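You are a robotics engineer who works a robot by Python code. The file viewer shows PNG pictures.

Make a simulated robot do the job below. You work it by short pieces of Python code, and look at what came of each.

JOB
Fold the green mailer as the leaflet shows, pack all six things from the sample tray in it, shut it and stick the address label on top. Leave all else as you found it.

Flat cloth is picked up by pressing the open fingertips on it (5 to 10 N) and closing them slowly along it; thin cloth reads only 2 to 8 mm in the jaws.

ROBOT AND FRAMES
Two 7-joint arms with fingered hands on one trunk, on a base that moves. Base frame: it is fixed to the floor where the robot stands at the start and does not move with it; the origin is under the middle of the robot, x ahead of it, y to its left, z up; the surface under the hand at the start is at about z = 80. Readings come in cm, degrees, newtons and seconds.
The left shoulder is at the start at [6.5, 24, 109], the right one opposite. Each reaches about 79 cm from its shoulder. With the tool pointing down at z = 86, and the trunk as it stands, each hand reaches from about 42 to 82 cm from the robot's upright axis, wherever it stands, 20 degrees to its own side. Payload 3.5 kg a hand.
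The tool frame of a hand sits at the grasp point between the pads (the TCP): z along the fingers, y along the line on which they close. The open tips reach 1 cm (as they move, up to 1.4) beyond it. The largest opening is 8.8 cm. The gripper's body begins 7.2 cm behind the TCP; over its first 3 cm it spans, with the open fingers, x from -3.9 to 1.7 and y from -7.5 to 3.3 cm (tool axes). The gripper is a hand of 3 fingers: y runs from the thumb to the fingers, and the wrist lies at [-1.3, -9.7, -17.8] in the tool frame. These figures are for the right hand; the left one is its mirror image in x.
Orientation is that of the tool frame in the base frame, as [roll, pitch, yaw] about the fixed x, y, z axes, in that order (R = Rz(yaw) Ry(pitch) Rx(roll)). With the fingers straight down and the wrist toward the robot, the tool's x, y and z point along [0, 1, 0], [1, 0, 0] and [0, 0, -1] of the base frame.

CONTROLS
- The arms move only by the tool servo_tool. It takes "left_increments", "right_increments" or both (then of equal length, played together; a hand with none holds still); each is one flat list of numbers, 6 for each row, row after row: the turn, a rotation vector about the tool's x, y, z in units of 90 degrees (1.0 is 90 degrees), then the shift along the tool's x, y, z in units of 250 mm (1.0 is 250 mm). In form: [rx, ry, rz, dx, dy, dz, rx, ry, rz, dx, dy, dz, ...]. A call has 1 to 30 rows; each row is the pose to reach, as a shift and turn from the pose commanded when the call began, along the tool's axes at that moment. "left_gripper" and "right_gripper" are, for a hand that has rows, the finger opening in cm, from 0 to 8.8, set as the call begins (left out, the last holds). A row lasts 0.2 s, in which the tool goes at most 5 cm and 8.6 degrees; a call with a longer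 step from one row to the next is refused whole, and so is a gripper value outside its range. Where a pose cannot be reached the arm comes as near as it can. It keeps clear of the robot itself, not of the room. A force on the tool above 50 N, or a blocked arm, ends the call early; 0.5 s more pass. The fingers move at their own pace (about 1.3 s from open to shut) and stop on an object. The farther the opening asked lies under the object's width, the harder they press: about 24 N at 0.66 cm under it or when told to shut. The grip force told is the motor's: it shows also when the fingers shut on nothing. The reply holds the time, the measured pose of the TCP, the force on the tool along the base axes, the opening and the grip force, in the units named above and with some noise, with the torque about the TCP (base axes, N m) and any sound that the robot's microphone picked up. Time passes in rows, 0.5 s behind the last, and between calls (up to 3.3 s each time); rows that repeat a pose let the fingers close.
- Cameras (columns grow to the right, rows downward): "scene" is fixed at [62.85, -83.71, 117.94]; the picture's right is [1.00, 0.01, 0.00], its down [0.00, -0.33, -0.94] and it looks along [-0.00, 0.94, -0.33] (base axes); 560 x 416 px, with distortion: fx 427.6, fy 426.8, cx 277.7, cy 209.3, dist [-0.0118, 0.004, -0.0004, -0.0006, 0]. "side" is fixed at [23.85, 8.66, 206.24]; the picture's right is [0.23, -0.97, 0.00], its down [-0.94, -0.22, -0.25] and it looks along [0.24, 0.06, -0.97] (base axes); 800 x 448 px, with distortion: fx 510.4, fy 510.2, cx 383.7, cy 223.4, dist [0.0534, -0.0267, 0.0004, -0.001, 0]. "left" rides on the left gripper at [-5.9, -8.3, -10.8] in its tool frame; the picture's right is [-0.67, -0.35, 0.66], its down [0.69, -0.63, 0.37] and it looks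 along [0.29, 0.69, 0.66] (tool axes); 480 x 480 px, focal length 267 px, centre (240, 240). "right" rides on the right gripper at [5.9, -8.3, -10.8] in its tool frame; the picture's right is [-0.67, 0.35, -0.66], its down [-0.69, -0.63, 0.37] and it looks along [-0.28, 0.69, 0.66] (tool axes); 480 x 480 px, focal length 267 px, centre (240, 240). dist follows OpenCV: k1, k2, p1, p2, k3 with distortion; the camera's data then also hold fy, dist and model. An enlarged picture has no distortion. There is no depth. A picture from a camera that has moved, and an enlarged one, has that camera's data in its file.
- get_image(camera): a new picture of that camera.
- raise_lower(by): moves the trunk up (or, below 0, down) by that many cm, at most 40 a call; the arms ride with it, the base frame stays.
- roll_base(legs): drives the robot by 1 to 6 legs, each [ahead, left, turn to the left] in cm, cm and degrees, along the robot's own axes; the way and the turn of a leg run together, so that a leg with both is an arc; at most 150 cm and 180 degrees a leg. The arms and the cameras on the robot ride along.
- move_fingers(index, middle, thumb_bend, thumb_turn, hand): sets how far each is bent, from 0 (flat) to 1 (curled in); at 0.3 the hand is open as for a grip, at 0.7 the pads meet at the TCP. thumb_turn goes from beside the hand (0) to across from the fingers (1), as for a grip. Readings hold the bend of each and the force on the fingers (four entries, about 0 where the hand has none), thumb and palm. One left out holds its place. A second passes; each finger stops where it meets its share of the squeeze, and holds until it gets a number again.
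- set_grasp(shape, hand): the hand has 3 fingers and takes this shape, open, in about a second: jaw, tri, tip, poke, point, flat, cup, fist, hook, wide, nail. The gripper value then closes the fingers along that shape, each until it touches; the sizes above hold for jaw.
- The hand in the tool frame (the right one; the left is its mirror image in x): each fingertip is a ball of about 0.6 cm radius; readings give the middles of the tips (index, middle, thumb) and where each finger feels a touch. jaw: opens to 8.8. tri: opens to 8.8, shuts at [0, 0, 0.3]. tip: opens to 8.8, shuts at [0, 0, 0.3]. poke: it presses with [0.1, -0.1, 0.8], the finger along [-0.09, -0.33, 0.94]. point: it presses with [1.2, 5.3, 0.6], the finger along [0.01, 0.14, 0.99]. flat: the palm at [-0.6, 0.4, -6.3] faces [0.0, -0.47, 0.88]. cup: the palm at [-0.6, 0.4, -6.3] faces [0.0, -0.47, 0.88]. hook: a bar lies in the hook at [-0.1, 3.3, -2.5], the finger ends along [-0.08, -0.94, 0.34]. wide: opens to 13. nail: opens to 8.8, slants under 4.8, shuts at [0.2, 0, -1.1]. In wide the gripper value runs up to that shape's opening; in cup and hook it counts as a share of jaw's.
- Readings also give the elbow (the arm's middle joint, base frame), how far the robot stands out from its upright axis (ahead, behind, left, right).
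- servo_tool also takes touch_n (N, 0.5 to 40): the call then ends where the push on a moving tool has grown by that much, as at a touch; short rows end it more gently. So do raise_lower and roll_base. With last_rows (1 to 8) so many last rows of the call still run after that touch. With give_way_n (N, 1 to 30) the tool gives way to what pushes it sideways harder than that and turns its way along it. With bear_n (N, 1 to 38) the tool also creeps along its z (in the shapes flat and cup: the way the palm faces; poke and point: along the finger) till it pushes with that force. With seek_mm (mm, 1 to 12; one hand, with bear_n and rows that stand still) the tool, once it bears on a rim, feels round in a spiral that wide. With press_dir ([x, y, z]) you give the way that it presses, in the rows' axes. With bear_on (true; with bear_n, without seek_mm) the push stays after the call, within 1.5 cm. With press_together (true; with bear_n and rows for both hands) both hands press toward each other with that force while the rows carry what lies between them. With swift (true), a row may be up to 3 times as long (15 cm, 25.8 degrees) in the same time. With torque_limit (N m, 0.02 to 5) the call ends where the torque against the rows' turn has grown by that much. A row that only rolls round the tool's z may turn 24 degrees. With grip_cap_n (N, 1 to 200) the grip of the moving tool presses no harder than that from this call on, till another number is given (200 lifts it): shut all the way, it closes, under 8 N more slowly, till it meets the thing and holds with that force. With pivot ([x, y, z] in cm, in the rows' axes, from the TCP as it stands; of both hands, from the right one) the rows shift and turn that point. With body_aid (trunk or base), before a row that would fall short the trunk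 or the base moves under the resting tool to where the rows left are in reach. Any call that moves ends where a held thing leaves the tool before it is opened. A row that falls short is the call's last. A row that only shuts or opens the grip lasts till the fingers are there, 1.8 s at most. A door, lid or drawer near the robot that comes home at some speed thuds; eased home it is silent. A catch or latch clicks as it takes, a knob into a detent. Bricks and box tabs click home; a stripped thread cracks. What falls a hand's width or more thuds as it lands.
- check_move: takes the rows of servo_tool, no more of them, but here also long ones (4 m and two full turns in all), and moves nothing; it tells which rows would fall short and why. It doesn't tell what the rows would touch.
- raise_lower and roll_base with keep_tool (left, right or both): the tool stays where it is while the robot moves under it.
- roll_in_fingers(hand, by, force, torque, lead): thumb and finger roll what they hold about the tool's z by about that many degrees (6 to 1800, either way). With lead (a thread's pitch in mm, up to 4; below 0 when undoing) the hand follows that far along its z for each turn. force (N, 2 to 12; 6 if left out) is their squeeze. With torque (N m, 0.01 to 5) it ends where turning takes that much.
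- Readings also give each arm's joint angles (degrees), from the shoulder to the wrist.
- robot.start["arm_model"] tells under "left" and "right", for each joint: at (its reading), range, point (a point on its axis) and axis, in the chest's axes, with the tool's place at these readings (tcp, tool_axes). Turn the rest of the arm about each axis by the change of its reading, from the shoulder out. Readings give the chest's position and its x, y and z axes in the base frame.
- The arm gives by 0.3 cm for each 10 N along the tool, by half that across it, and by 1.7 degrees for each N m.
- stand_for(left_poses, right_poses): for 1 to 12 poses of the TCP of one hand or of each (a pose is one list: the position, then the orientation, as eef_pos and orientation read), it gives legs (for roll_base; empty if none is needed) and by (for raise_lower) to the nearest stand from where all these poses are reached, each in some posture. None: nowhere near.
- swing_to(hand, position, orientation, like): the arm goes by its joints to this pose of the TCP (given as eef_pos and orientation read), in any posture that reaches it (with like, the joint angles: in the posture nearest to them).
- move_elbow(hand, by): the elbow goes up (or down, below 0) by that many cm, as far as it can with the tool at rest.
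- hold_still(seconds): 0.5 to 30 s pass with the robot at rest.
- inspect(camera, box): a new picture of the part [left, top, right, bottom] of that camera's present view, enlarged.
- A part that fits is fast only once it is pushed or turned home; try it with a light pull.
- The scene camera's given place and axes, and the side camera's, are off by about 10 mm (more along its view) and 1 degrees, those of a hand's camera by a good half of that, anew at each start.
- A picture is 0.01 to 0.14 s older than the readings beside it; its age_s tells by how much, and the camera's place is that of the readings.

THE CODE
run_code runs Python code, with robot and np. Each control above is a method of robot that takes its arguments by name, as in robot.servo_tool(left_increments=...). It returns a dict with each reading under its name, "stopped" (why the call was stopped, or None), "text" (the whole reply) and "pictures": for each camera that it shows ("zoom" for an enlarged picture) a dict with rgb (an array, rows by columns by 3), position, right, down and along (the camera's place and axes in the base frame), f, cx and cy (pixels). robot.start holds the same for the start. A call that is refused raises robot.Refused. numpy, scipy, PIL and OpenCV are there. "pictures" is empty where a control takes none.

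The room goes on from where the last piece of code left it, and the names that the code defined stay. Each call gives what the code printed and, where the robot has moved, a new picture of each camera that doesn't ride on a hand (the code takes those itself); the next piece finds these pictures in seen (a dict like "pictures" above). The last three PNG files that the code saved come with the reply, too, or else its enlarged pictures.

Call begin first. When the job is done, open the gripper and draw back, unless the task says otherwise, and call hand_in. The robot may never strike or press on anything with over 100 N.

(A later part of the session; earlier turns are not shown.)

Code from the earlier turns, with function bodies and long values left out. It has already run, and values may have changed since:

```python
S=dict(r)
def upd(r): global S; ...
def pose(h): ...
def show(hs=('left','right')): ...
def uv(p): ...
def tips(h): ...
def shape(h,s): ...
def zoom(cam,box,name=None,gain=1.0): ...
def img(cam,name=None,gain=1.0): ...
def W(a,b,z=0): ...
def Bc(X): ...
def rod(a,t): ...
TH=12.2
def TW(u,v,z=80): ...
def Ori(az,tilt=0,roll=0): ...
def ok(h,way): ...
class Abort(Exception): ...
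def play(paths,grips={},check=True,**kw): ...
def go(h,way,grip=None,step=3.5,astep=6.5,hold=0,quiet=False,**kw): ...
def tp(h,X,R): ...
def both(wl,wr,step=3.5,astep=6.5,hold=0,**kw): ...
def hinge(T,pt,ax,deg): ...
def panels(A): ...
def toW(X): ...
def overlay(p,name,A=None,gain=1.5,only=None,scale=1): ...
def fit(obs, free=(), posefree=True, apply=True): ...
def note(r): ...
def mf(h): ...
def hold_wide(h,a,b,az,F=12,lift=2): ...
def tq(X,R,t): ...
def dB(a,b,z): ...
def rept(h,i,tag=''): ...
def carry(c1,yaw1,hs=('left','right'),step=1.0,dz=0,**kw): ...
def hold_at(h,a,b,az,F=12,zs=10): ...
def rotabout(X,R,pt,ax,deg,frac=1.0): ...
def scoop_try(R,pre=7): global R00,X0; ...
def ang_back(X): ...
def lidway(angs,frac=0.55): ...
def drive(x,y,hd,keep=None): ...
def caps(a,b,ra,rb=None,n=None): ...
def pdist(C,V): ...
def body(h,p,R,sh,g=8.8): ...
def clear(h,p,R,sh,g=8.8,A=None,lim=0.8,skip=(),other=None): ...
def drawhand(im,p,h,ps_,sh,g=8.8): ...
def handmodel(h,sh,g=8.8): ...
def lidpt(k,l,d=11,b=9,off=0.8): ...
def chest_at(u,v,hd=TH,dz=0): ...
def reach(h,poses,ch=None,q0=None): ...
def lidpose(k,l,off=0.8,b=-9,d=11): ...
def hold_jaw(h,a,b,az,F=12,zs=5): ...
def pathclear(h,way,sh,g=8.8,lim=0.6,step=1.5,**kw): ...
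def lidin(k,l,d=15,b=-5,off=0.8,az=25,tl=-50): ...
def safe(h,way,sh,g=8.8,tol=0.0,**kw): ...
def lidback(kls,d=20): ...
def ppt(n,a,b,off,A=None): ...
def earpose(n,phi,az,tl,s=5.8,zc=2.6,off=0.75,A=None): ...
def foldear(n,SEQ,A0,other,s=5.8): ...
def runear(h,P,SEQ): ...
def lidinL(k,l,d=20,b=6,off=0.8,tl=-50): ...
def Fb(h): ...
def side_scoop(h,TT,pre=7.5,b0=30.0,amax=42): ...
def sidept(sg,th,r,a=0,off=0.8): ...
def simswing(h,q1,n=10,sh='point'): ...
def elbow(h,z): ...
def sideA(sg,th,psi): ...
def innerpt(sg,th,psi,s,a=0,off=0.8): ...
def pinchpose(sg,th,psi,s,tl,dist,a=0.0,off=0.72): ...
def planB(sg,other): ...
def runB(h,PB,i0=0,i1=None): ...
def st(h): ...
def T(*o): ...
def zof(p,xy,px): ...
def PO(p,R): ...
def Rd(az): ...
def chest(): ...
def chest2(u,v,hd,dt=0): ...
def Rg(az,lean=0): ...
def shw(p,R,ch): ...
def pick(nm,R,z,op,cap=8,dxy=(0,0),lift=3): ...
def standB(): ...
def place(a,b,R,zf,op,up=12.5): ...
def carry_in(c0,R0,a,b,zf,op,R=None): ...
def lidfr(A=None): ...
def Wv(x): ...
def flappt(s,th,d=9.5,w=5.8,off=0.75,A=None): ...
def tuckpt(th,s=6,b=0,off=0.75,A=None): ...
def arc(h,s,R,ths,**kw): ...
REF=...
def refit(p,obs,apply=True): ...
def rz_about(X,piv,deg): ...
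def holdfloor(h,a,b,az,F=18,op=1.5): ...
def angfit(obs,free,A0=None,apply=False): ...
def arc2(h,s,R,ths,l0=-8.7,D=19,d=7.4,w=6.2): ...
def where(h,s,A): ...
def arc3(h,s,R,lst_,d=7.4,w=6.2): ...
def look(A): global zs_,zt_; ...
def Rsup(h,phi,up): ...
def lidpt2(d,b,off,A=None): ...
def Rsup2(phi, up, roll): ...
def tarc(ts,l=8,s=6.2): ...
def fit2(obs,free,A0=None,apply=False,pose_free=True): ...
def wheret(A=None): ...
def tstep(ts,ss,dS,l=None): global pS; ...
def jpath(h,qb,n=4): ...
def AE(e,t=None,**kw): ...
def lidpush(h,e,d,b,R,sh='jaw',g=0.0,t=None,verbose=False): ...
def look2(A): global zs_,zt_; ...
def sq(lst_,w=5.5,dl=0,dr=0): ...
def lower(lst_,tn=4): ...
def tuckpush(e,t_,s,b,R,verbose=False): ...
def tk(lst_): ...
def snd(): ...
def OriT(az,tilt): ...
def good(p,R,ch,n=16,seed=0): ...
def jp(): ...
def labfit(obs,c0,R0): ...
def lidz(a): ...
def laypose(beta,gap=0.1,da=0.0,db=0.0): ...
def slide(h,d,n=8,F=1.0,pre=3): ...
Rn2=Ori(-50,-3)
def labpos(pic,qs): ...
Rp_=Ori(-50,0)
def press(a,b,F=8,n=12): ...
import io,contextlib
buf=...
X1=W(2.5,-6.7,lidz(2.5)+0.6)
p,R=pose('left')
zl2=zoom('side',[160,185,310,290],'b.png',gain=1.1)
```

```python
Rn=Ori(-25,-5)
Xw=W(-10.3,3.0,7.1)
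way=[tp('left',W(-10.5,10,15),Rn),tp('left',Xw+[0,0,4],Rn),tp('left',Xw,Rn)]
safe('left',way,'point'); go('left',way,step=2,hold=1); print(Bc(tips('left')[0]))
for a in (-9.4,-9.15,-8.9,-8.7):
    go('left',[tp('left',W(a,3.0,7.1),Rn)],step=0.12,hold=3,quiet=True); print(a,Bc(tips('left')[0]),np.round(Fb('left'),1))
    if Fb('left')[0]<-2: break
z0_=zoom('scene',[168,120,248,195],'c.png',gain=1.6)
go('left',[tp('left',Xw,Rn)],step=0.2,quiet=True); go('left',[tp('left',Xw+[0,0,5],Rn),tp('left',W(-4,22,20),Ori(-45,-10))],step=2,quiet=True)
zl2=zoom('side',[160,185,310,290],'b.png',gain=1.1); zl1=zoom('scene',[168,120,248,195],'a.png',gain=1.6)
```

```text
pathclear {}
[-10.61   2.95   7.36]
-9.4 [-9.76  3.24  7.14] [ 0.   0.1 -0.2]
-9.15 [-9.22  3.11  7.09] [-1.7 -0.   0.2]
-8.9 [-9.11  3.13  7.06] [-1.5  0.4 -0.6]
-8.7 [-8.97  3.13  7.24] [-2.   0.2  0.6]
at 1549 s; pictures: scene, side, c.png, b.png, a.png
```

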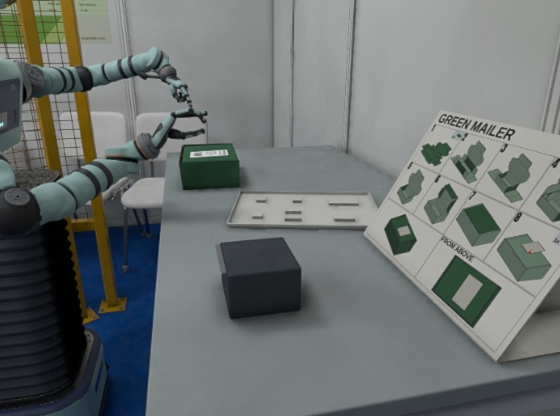

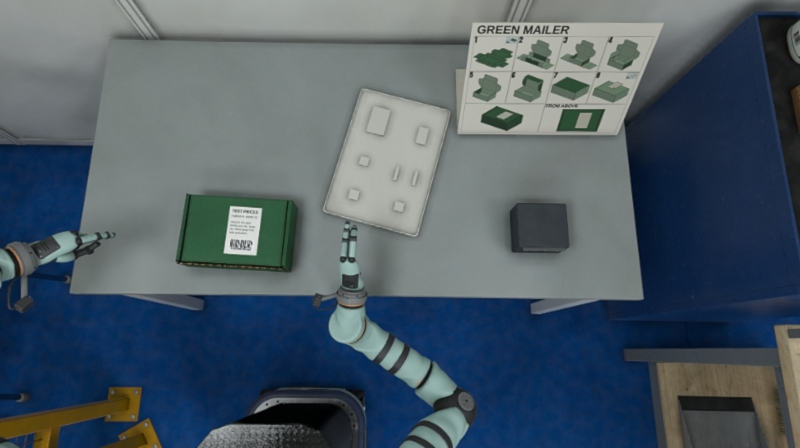

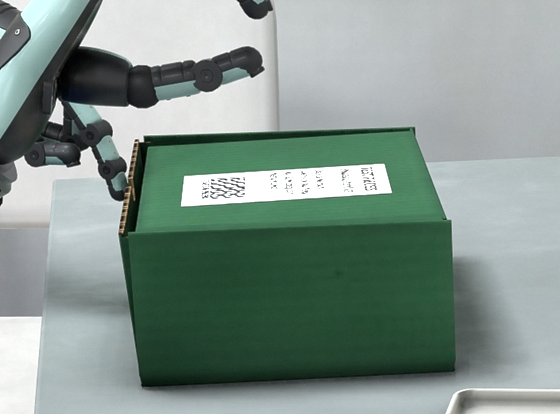

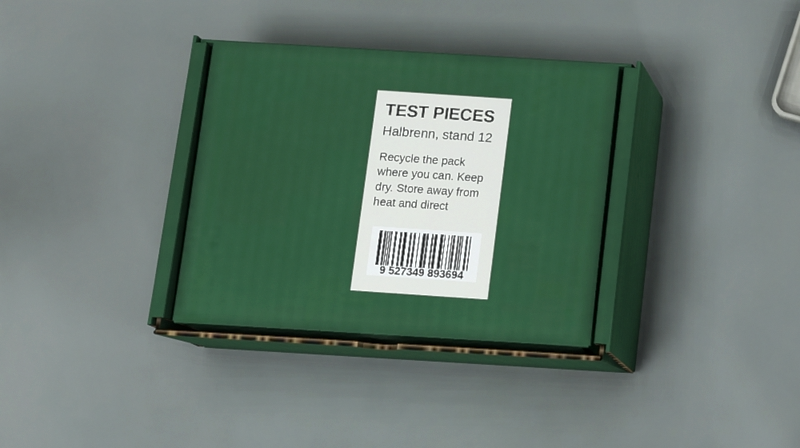

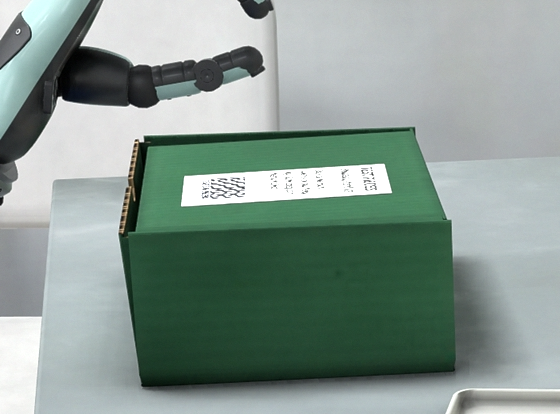

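```python
zt_=zl2; zs_=zl1
A1=fit2([(zs_,REF['fr0'],0,(142,386)),(zs_,REF['br0'],0,(455,370)),(zt_,REF['fr0'],0,(635,372)),(zt_,REF['br0'],0,(663,98)),(zt_,REF['tl_f'],0,(147,324)),(zt_,REF['tl_b'],0,(194,36)),
 (zt_,'l',0,(213,43)),(zt_,'l',3,(620,66)),(zt_,'l',1,(173,321)),(zt_,'l',2,(591,347)),(zt_,'f',1,(153,332)),(zt_,'f',2,(602,358))],('k','l','f'),apply=True)
shape('right','jaw'); go('right',[pose('right')],grip=0,grip_cap_n=200,hold=5,quiet=True)
Rn=Ori(-40,0); Xb=W(8.85,-3,7.4)
wayL=[tp('left',W(9.6,6,15),Rn),tp('left',W(9.6,-3,11),Rn),tp('left',W(9.5,-3,7.4),Rn),tp('left',Xb,Rn)]
pathclear('left',wayL,'point',lim=0.8); print(ok('left',wayL))
Rf=Ori(0,-60); pf=W(-10.6,-3,7.1)
wayR=[(W(-12,-16,14),Ori(0,-66)),(W(-12,-3,8),Rf),(pf,Rf)]
pathclear('right',wayR,'jaw',0.0,lim=1.2); reach('right',wayR); print(ok('right',wayR))
```

```text
{'k': 92.3, 'l': 88.8, 'f': 86.0} c [43.04 49.03 80.  ] uv [40.69 14.24] yaw 9.8 res [-0.23  0.17  0.09  0.18 -0.12  0.09  0.01  0.04  0.03 -0.31 -0.08  0.01  0.01  0.09 -0.17 -0.02  0.06  0.07 -0.07 -0.16  0.14  0.07  0.07 -0.05]
pathclear {('thumb', 'l'): (0.7, 24), ('index', 'k'): (0.2, 25), ('index', 'l'): (0.2, 25), ('middle', 'k'): (0.7, 25), ('middle', 'l'): (0.7, 25), ('tip', 'k'): (0.2, 25), ('tip', 'l'): (0.5, 25)}
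True
pathclear {('index', 'f'): (0.6, 23), ('middle', 'f'): (0.6, 23)}
right err 0.0 [ 34.  24. -53. 124. -37. -88.  95.] elb [ 83. -27.] 84.0 sh-wr 33
right err 0.0 [ 39.   2. -59.  97. -41. -91. 101.] elb [ 71. -26.] 83.0 sh-wr 43
right err 0.0 [ 41.   2. -58.  94. -42. -89. 103.] elb [ 71. -26.] 83.0 sh-wr 44
True
at 1556 s; pictures: scene, side
```

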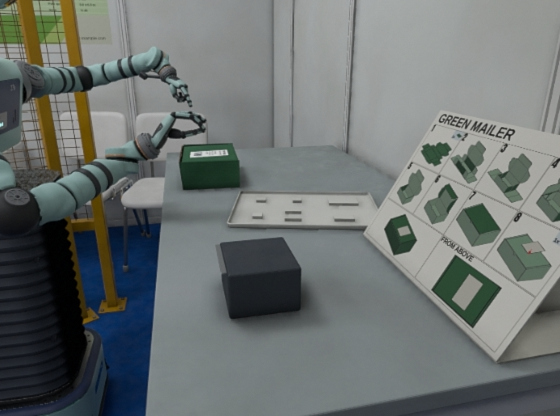

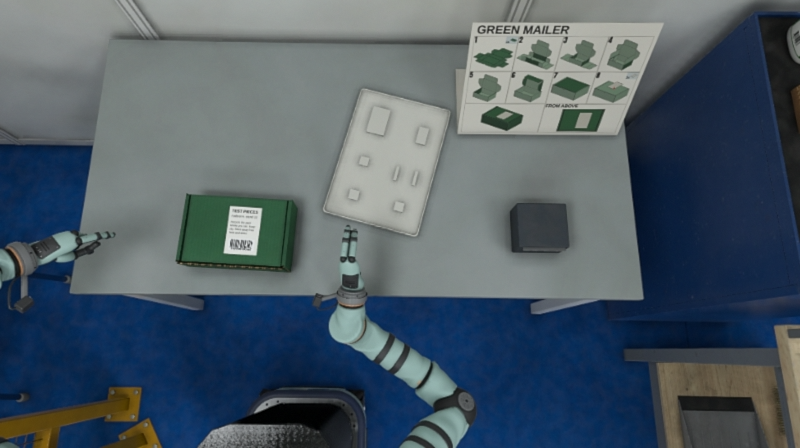

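```python
elbow('right',100)
go('left',wayL[:3],step=2); go('left',wayL[3:],step=0.3,hold=1,touch_n=3); print(Bc(tips('left')[0]),np.round(Fb('left'),1))
go('right',wayR[:1],step=2.5); jp()
if S['right_elbow'][2]<92: elbow('right',96)
go('right',wayR[1:2],step=2.5); jp(); go('right',wayR[2:],step=0.6,hold=1)
for a in np.arange(-10.1,-8.7,0.2):
    go('right',[(W(a,-3,7.1),Rf)],step=0.2,hold=3,quiet=True); print(round(a,1),np.round(Fb('right'),1),np.round(Fb('left'),1),S['stopped'])
    if Fb('right')[0]<-5.5: break
z0_=zoom('scene',[168,120,248,195],'c.png',gain=1.6); zl2=zoom('side',[160,185,310,290],'b.png',gain=1.1)
```

```text
right elbow [ 94.03 -20.18] 100.21 [60.2, 58.3, -69.4, 115.8, -25.8, -98.7, 140.3]
[ 8.86 -2.95  7.44] [0.6 0.1 0.2]
[54.6, 35.6, -72.1, 125.3, -14.3, -116.8, 121.5] [ 85.36 -18.99] 91.58
right elbow [ 85.15 -15.63] 95.54 [65.5, 38.1, -82.6, 125.6, -0.1, -130.9, 137.5]
[66.6, 12.1, -82.9, 98.6, 3.6, -129.6, 137.8] [ 71.83 -15.75] 92.08
-10.1 [-0.1  0.2  0. ] [ 0.7  0.3 -0.3] None
-9.9 [-0.   0.1 -0.2] [ 0.7 -0.1 -0.5] None
-9.7 [ 0.1  0.1 -0.1] [ 0.8 -0.  -0.3] None
-9.5 [-0.  -0.1  0.8] [0.7 0.2 0. ] None
-9.3 [-1.   0.8  1.7] [ 0.8 -0.1  0.2] None
-9.1 [-2.1 -0.1  3.3] [ 0.9  0.5 -0.5] None
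-8.9 [-2.  -0.6  3.3] [ 0.7  0.2 -0.3] None
-8.7 [-4.   0.8  4.5] [ 1.4 -0.3  0.7] None
at 1578 s; pictures: scene, side, c.png, b.png
```

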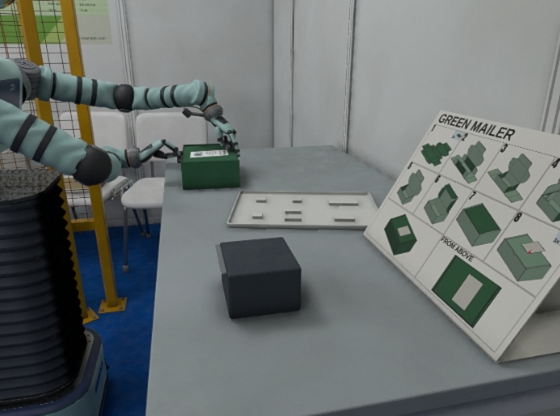

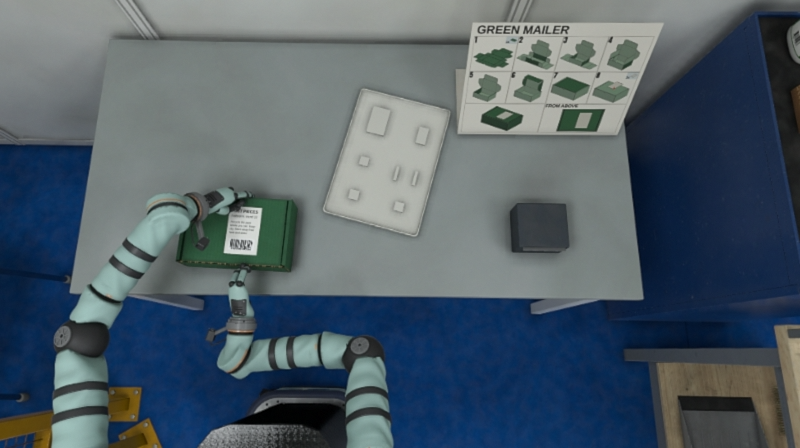

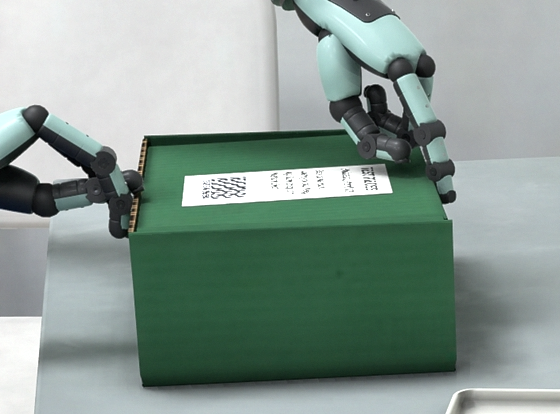

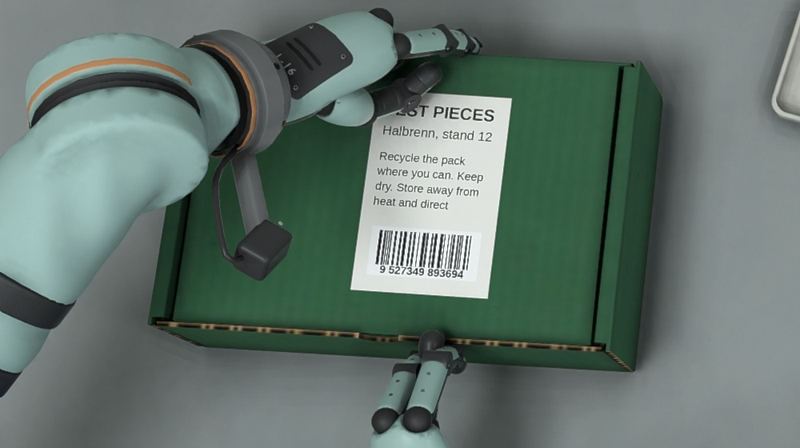

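```python
go('right',[(W(-9.1,-3,7.45),Rf),(W(-10.2,-3,7.9),Rf),(W(-12,-3,9),Rf)],step=0.3,quiet=True); print(np.round(Fb('right'),1))
go('left',[tp('left',W(9.6,-3,7.6),Rn),tp('left',W(9.8,-3,12),Rn)],step=0.6,quiet=True)
go('left',[tp('left',W(4,20,24),Ori(-45,-10))],quiet=True)
go('right',[(W(-10,-12,17),Ori(0,-62)),(W(-3,-28,22),Ori(0,-62))],step=2.5,quiet=True); jp()
upd(robot.hold_still(seconds=5))
zl2=zoom('side',[160,185,310,290],'b.png',gain=1.3); zl1=zoom('scene',[168,120,248,195],'a.png',gain=1.6)
```

```text
[ 0.8 -0.8 -1. ]
[76.4, 68.7, -76.1, 128.6, 7.0, -98.5, 133.5] [ 96.14 -19.31] 108.38
at 1594 s; pictures: scene, side, b.png, a.png
```

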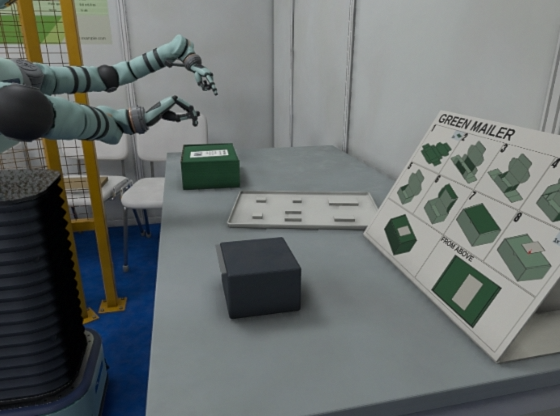

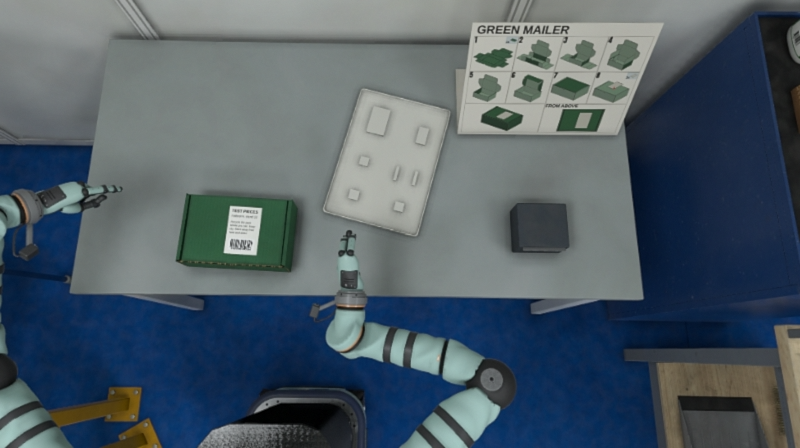

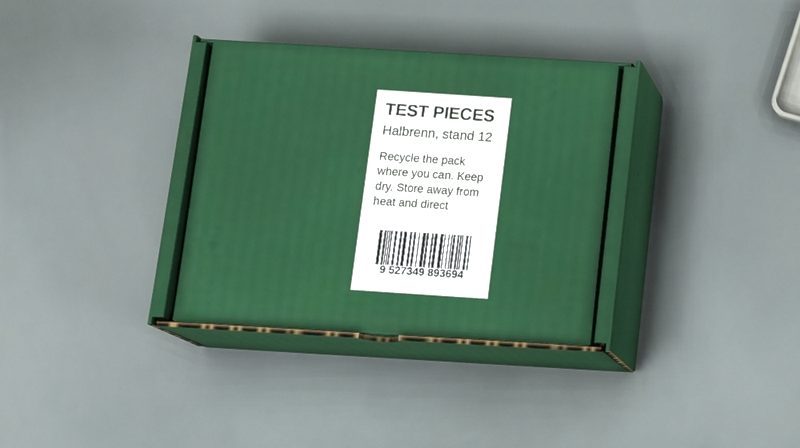

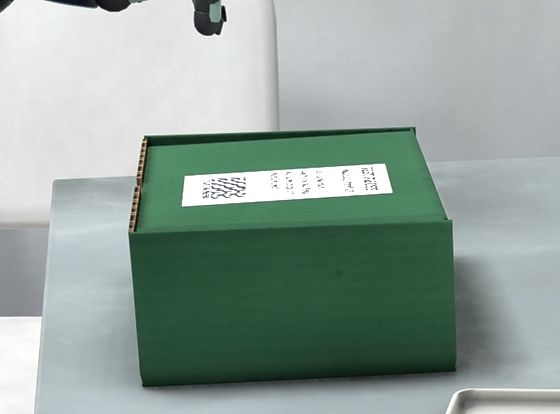

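```python
shape('left','jaw'); shape('right','jaw')
t=TW(54,-56); drive(t[0],t[1],TH); print(uv(np.array(S['left_elbow'])),uv(np.array(S['right_elbow'])))
upd(robot.hold_still(seconds=20)); show()
now=img('side'); st0=robot.start['pictures']['side']['rgb']
from PIL import Image
Image.fromarray(np.vstack([np.array(st0),np.array(now['rgb'])]).astype(np.uint8)).save('a.png')
zl1=zoom('scene',[168,120,248,195],'b.png',gain=1.6); zoom('side',[160,70,470,290],'c.png',gain=1.2)
```

```text
[-22.79, 21.67, 12.0] None
[  8.59 -25.1 ] [ 99.24 -25.95]
left p [33.89, 68.6, 103.3] o [170.0, 0.1, 55.0] F [-1.0, 0.4, -0.7] w 8.09 ff [0.1, 0.1, 0.0, 0.0, 0.0, 0.0] elb [-2.7, 72.04, 109.05]
right p [38.97, 15.99, 101.85] o [118.0, -0.1, 100.1] F [-0.9, -0.8, 0.4] w 8.65 ff [0.0, 0.2, 0.0, 0.1, 0.1, 0.0] elb [16.13, -16.68, 108.27]
at 1619 s; pictures: scene, side, a.png, b.png, c.png
```

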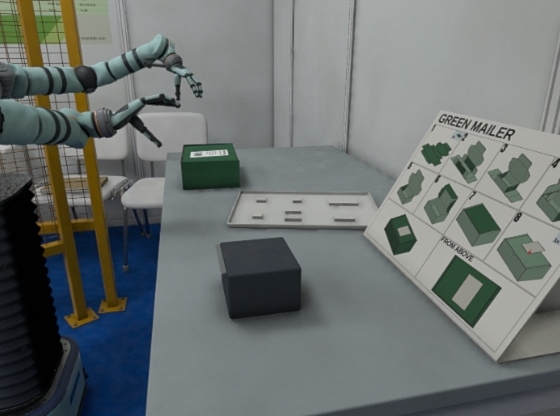

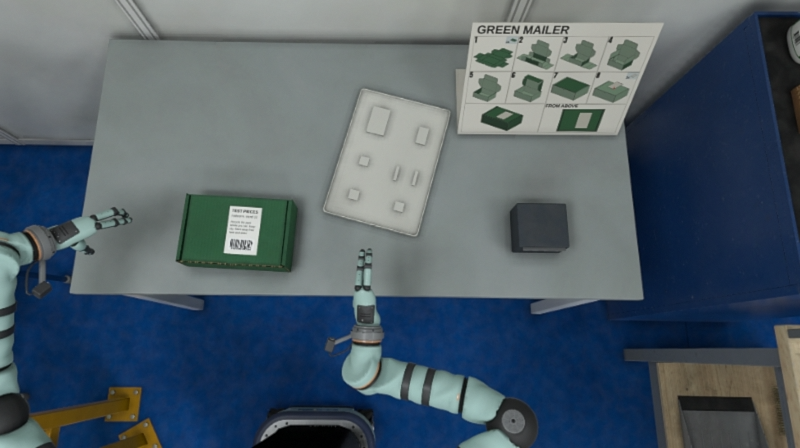

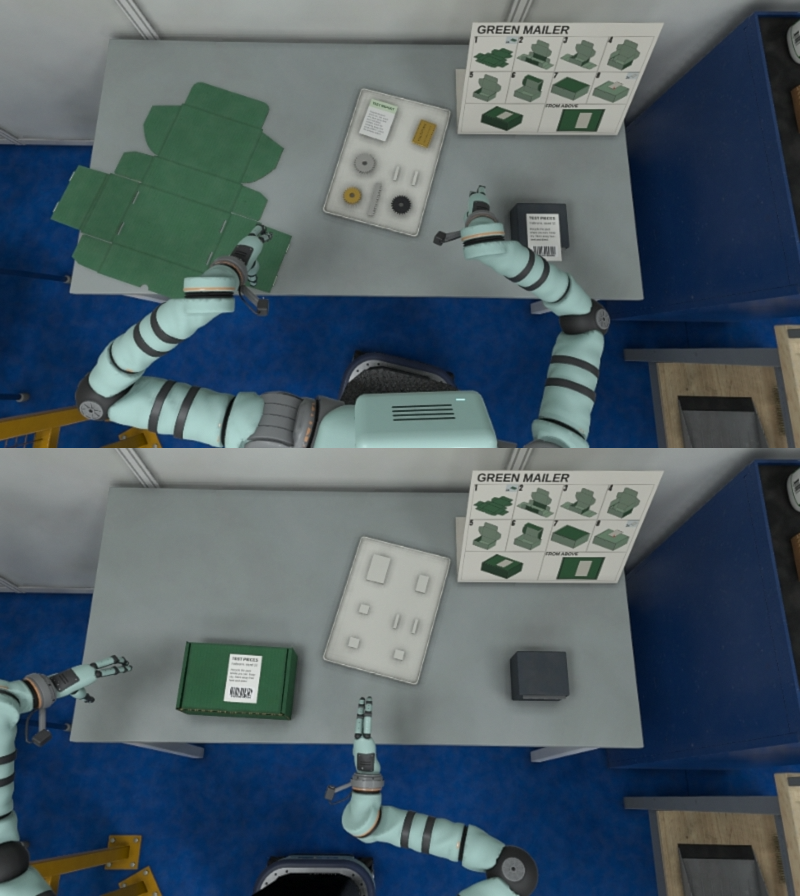

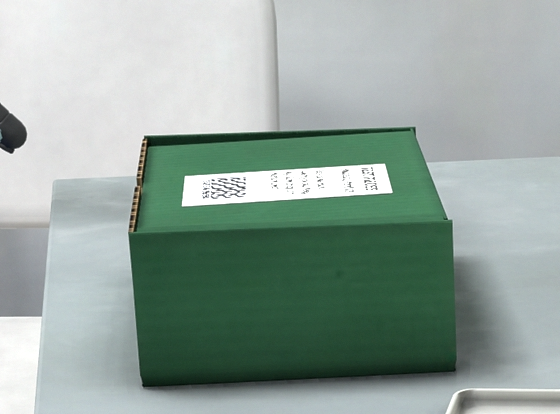

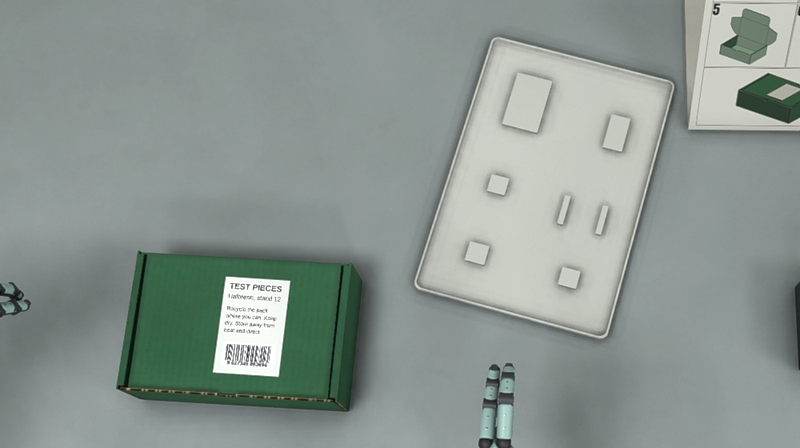

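Request:
hand_in()

```text
Handed in.
```

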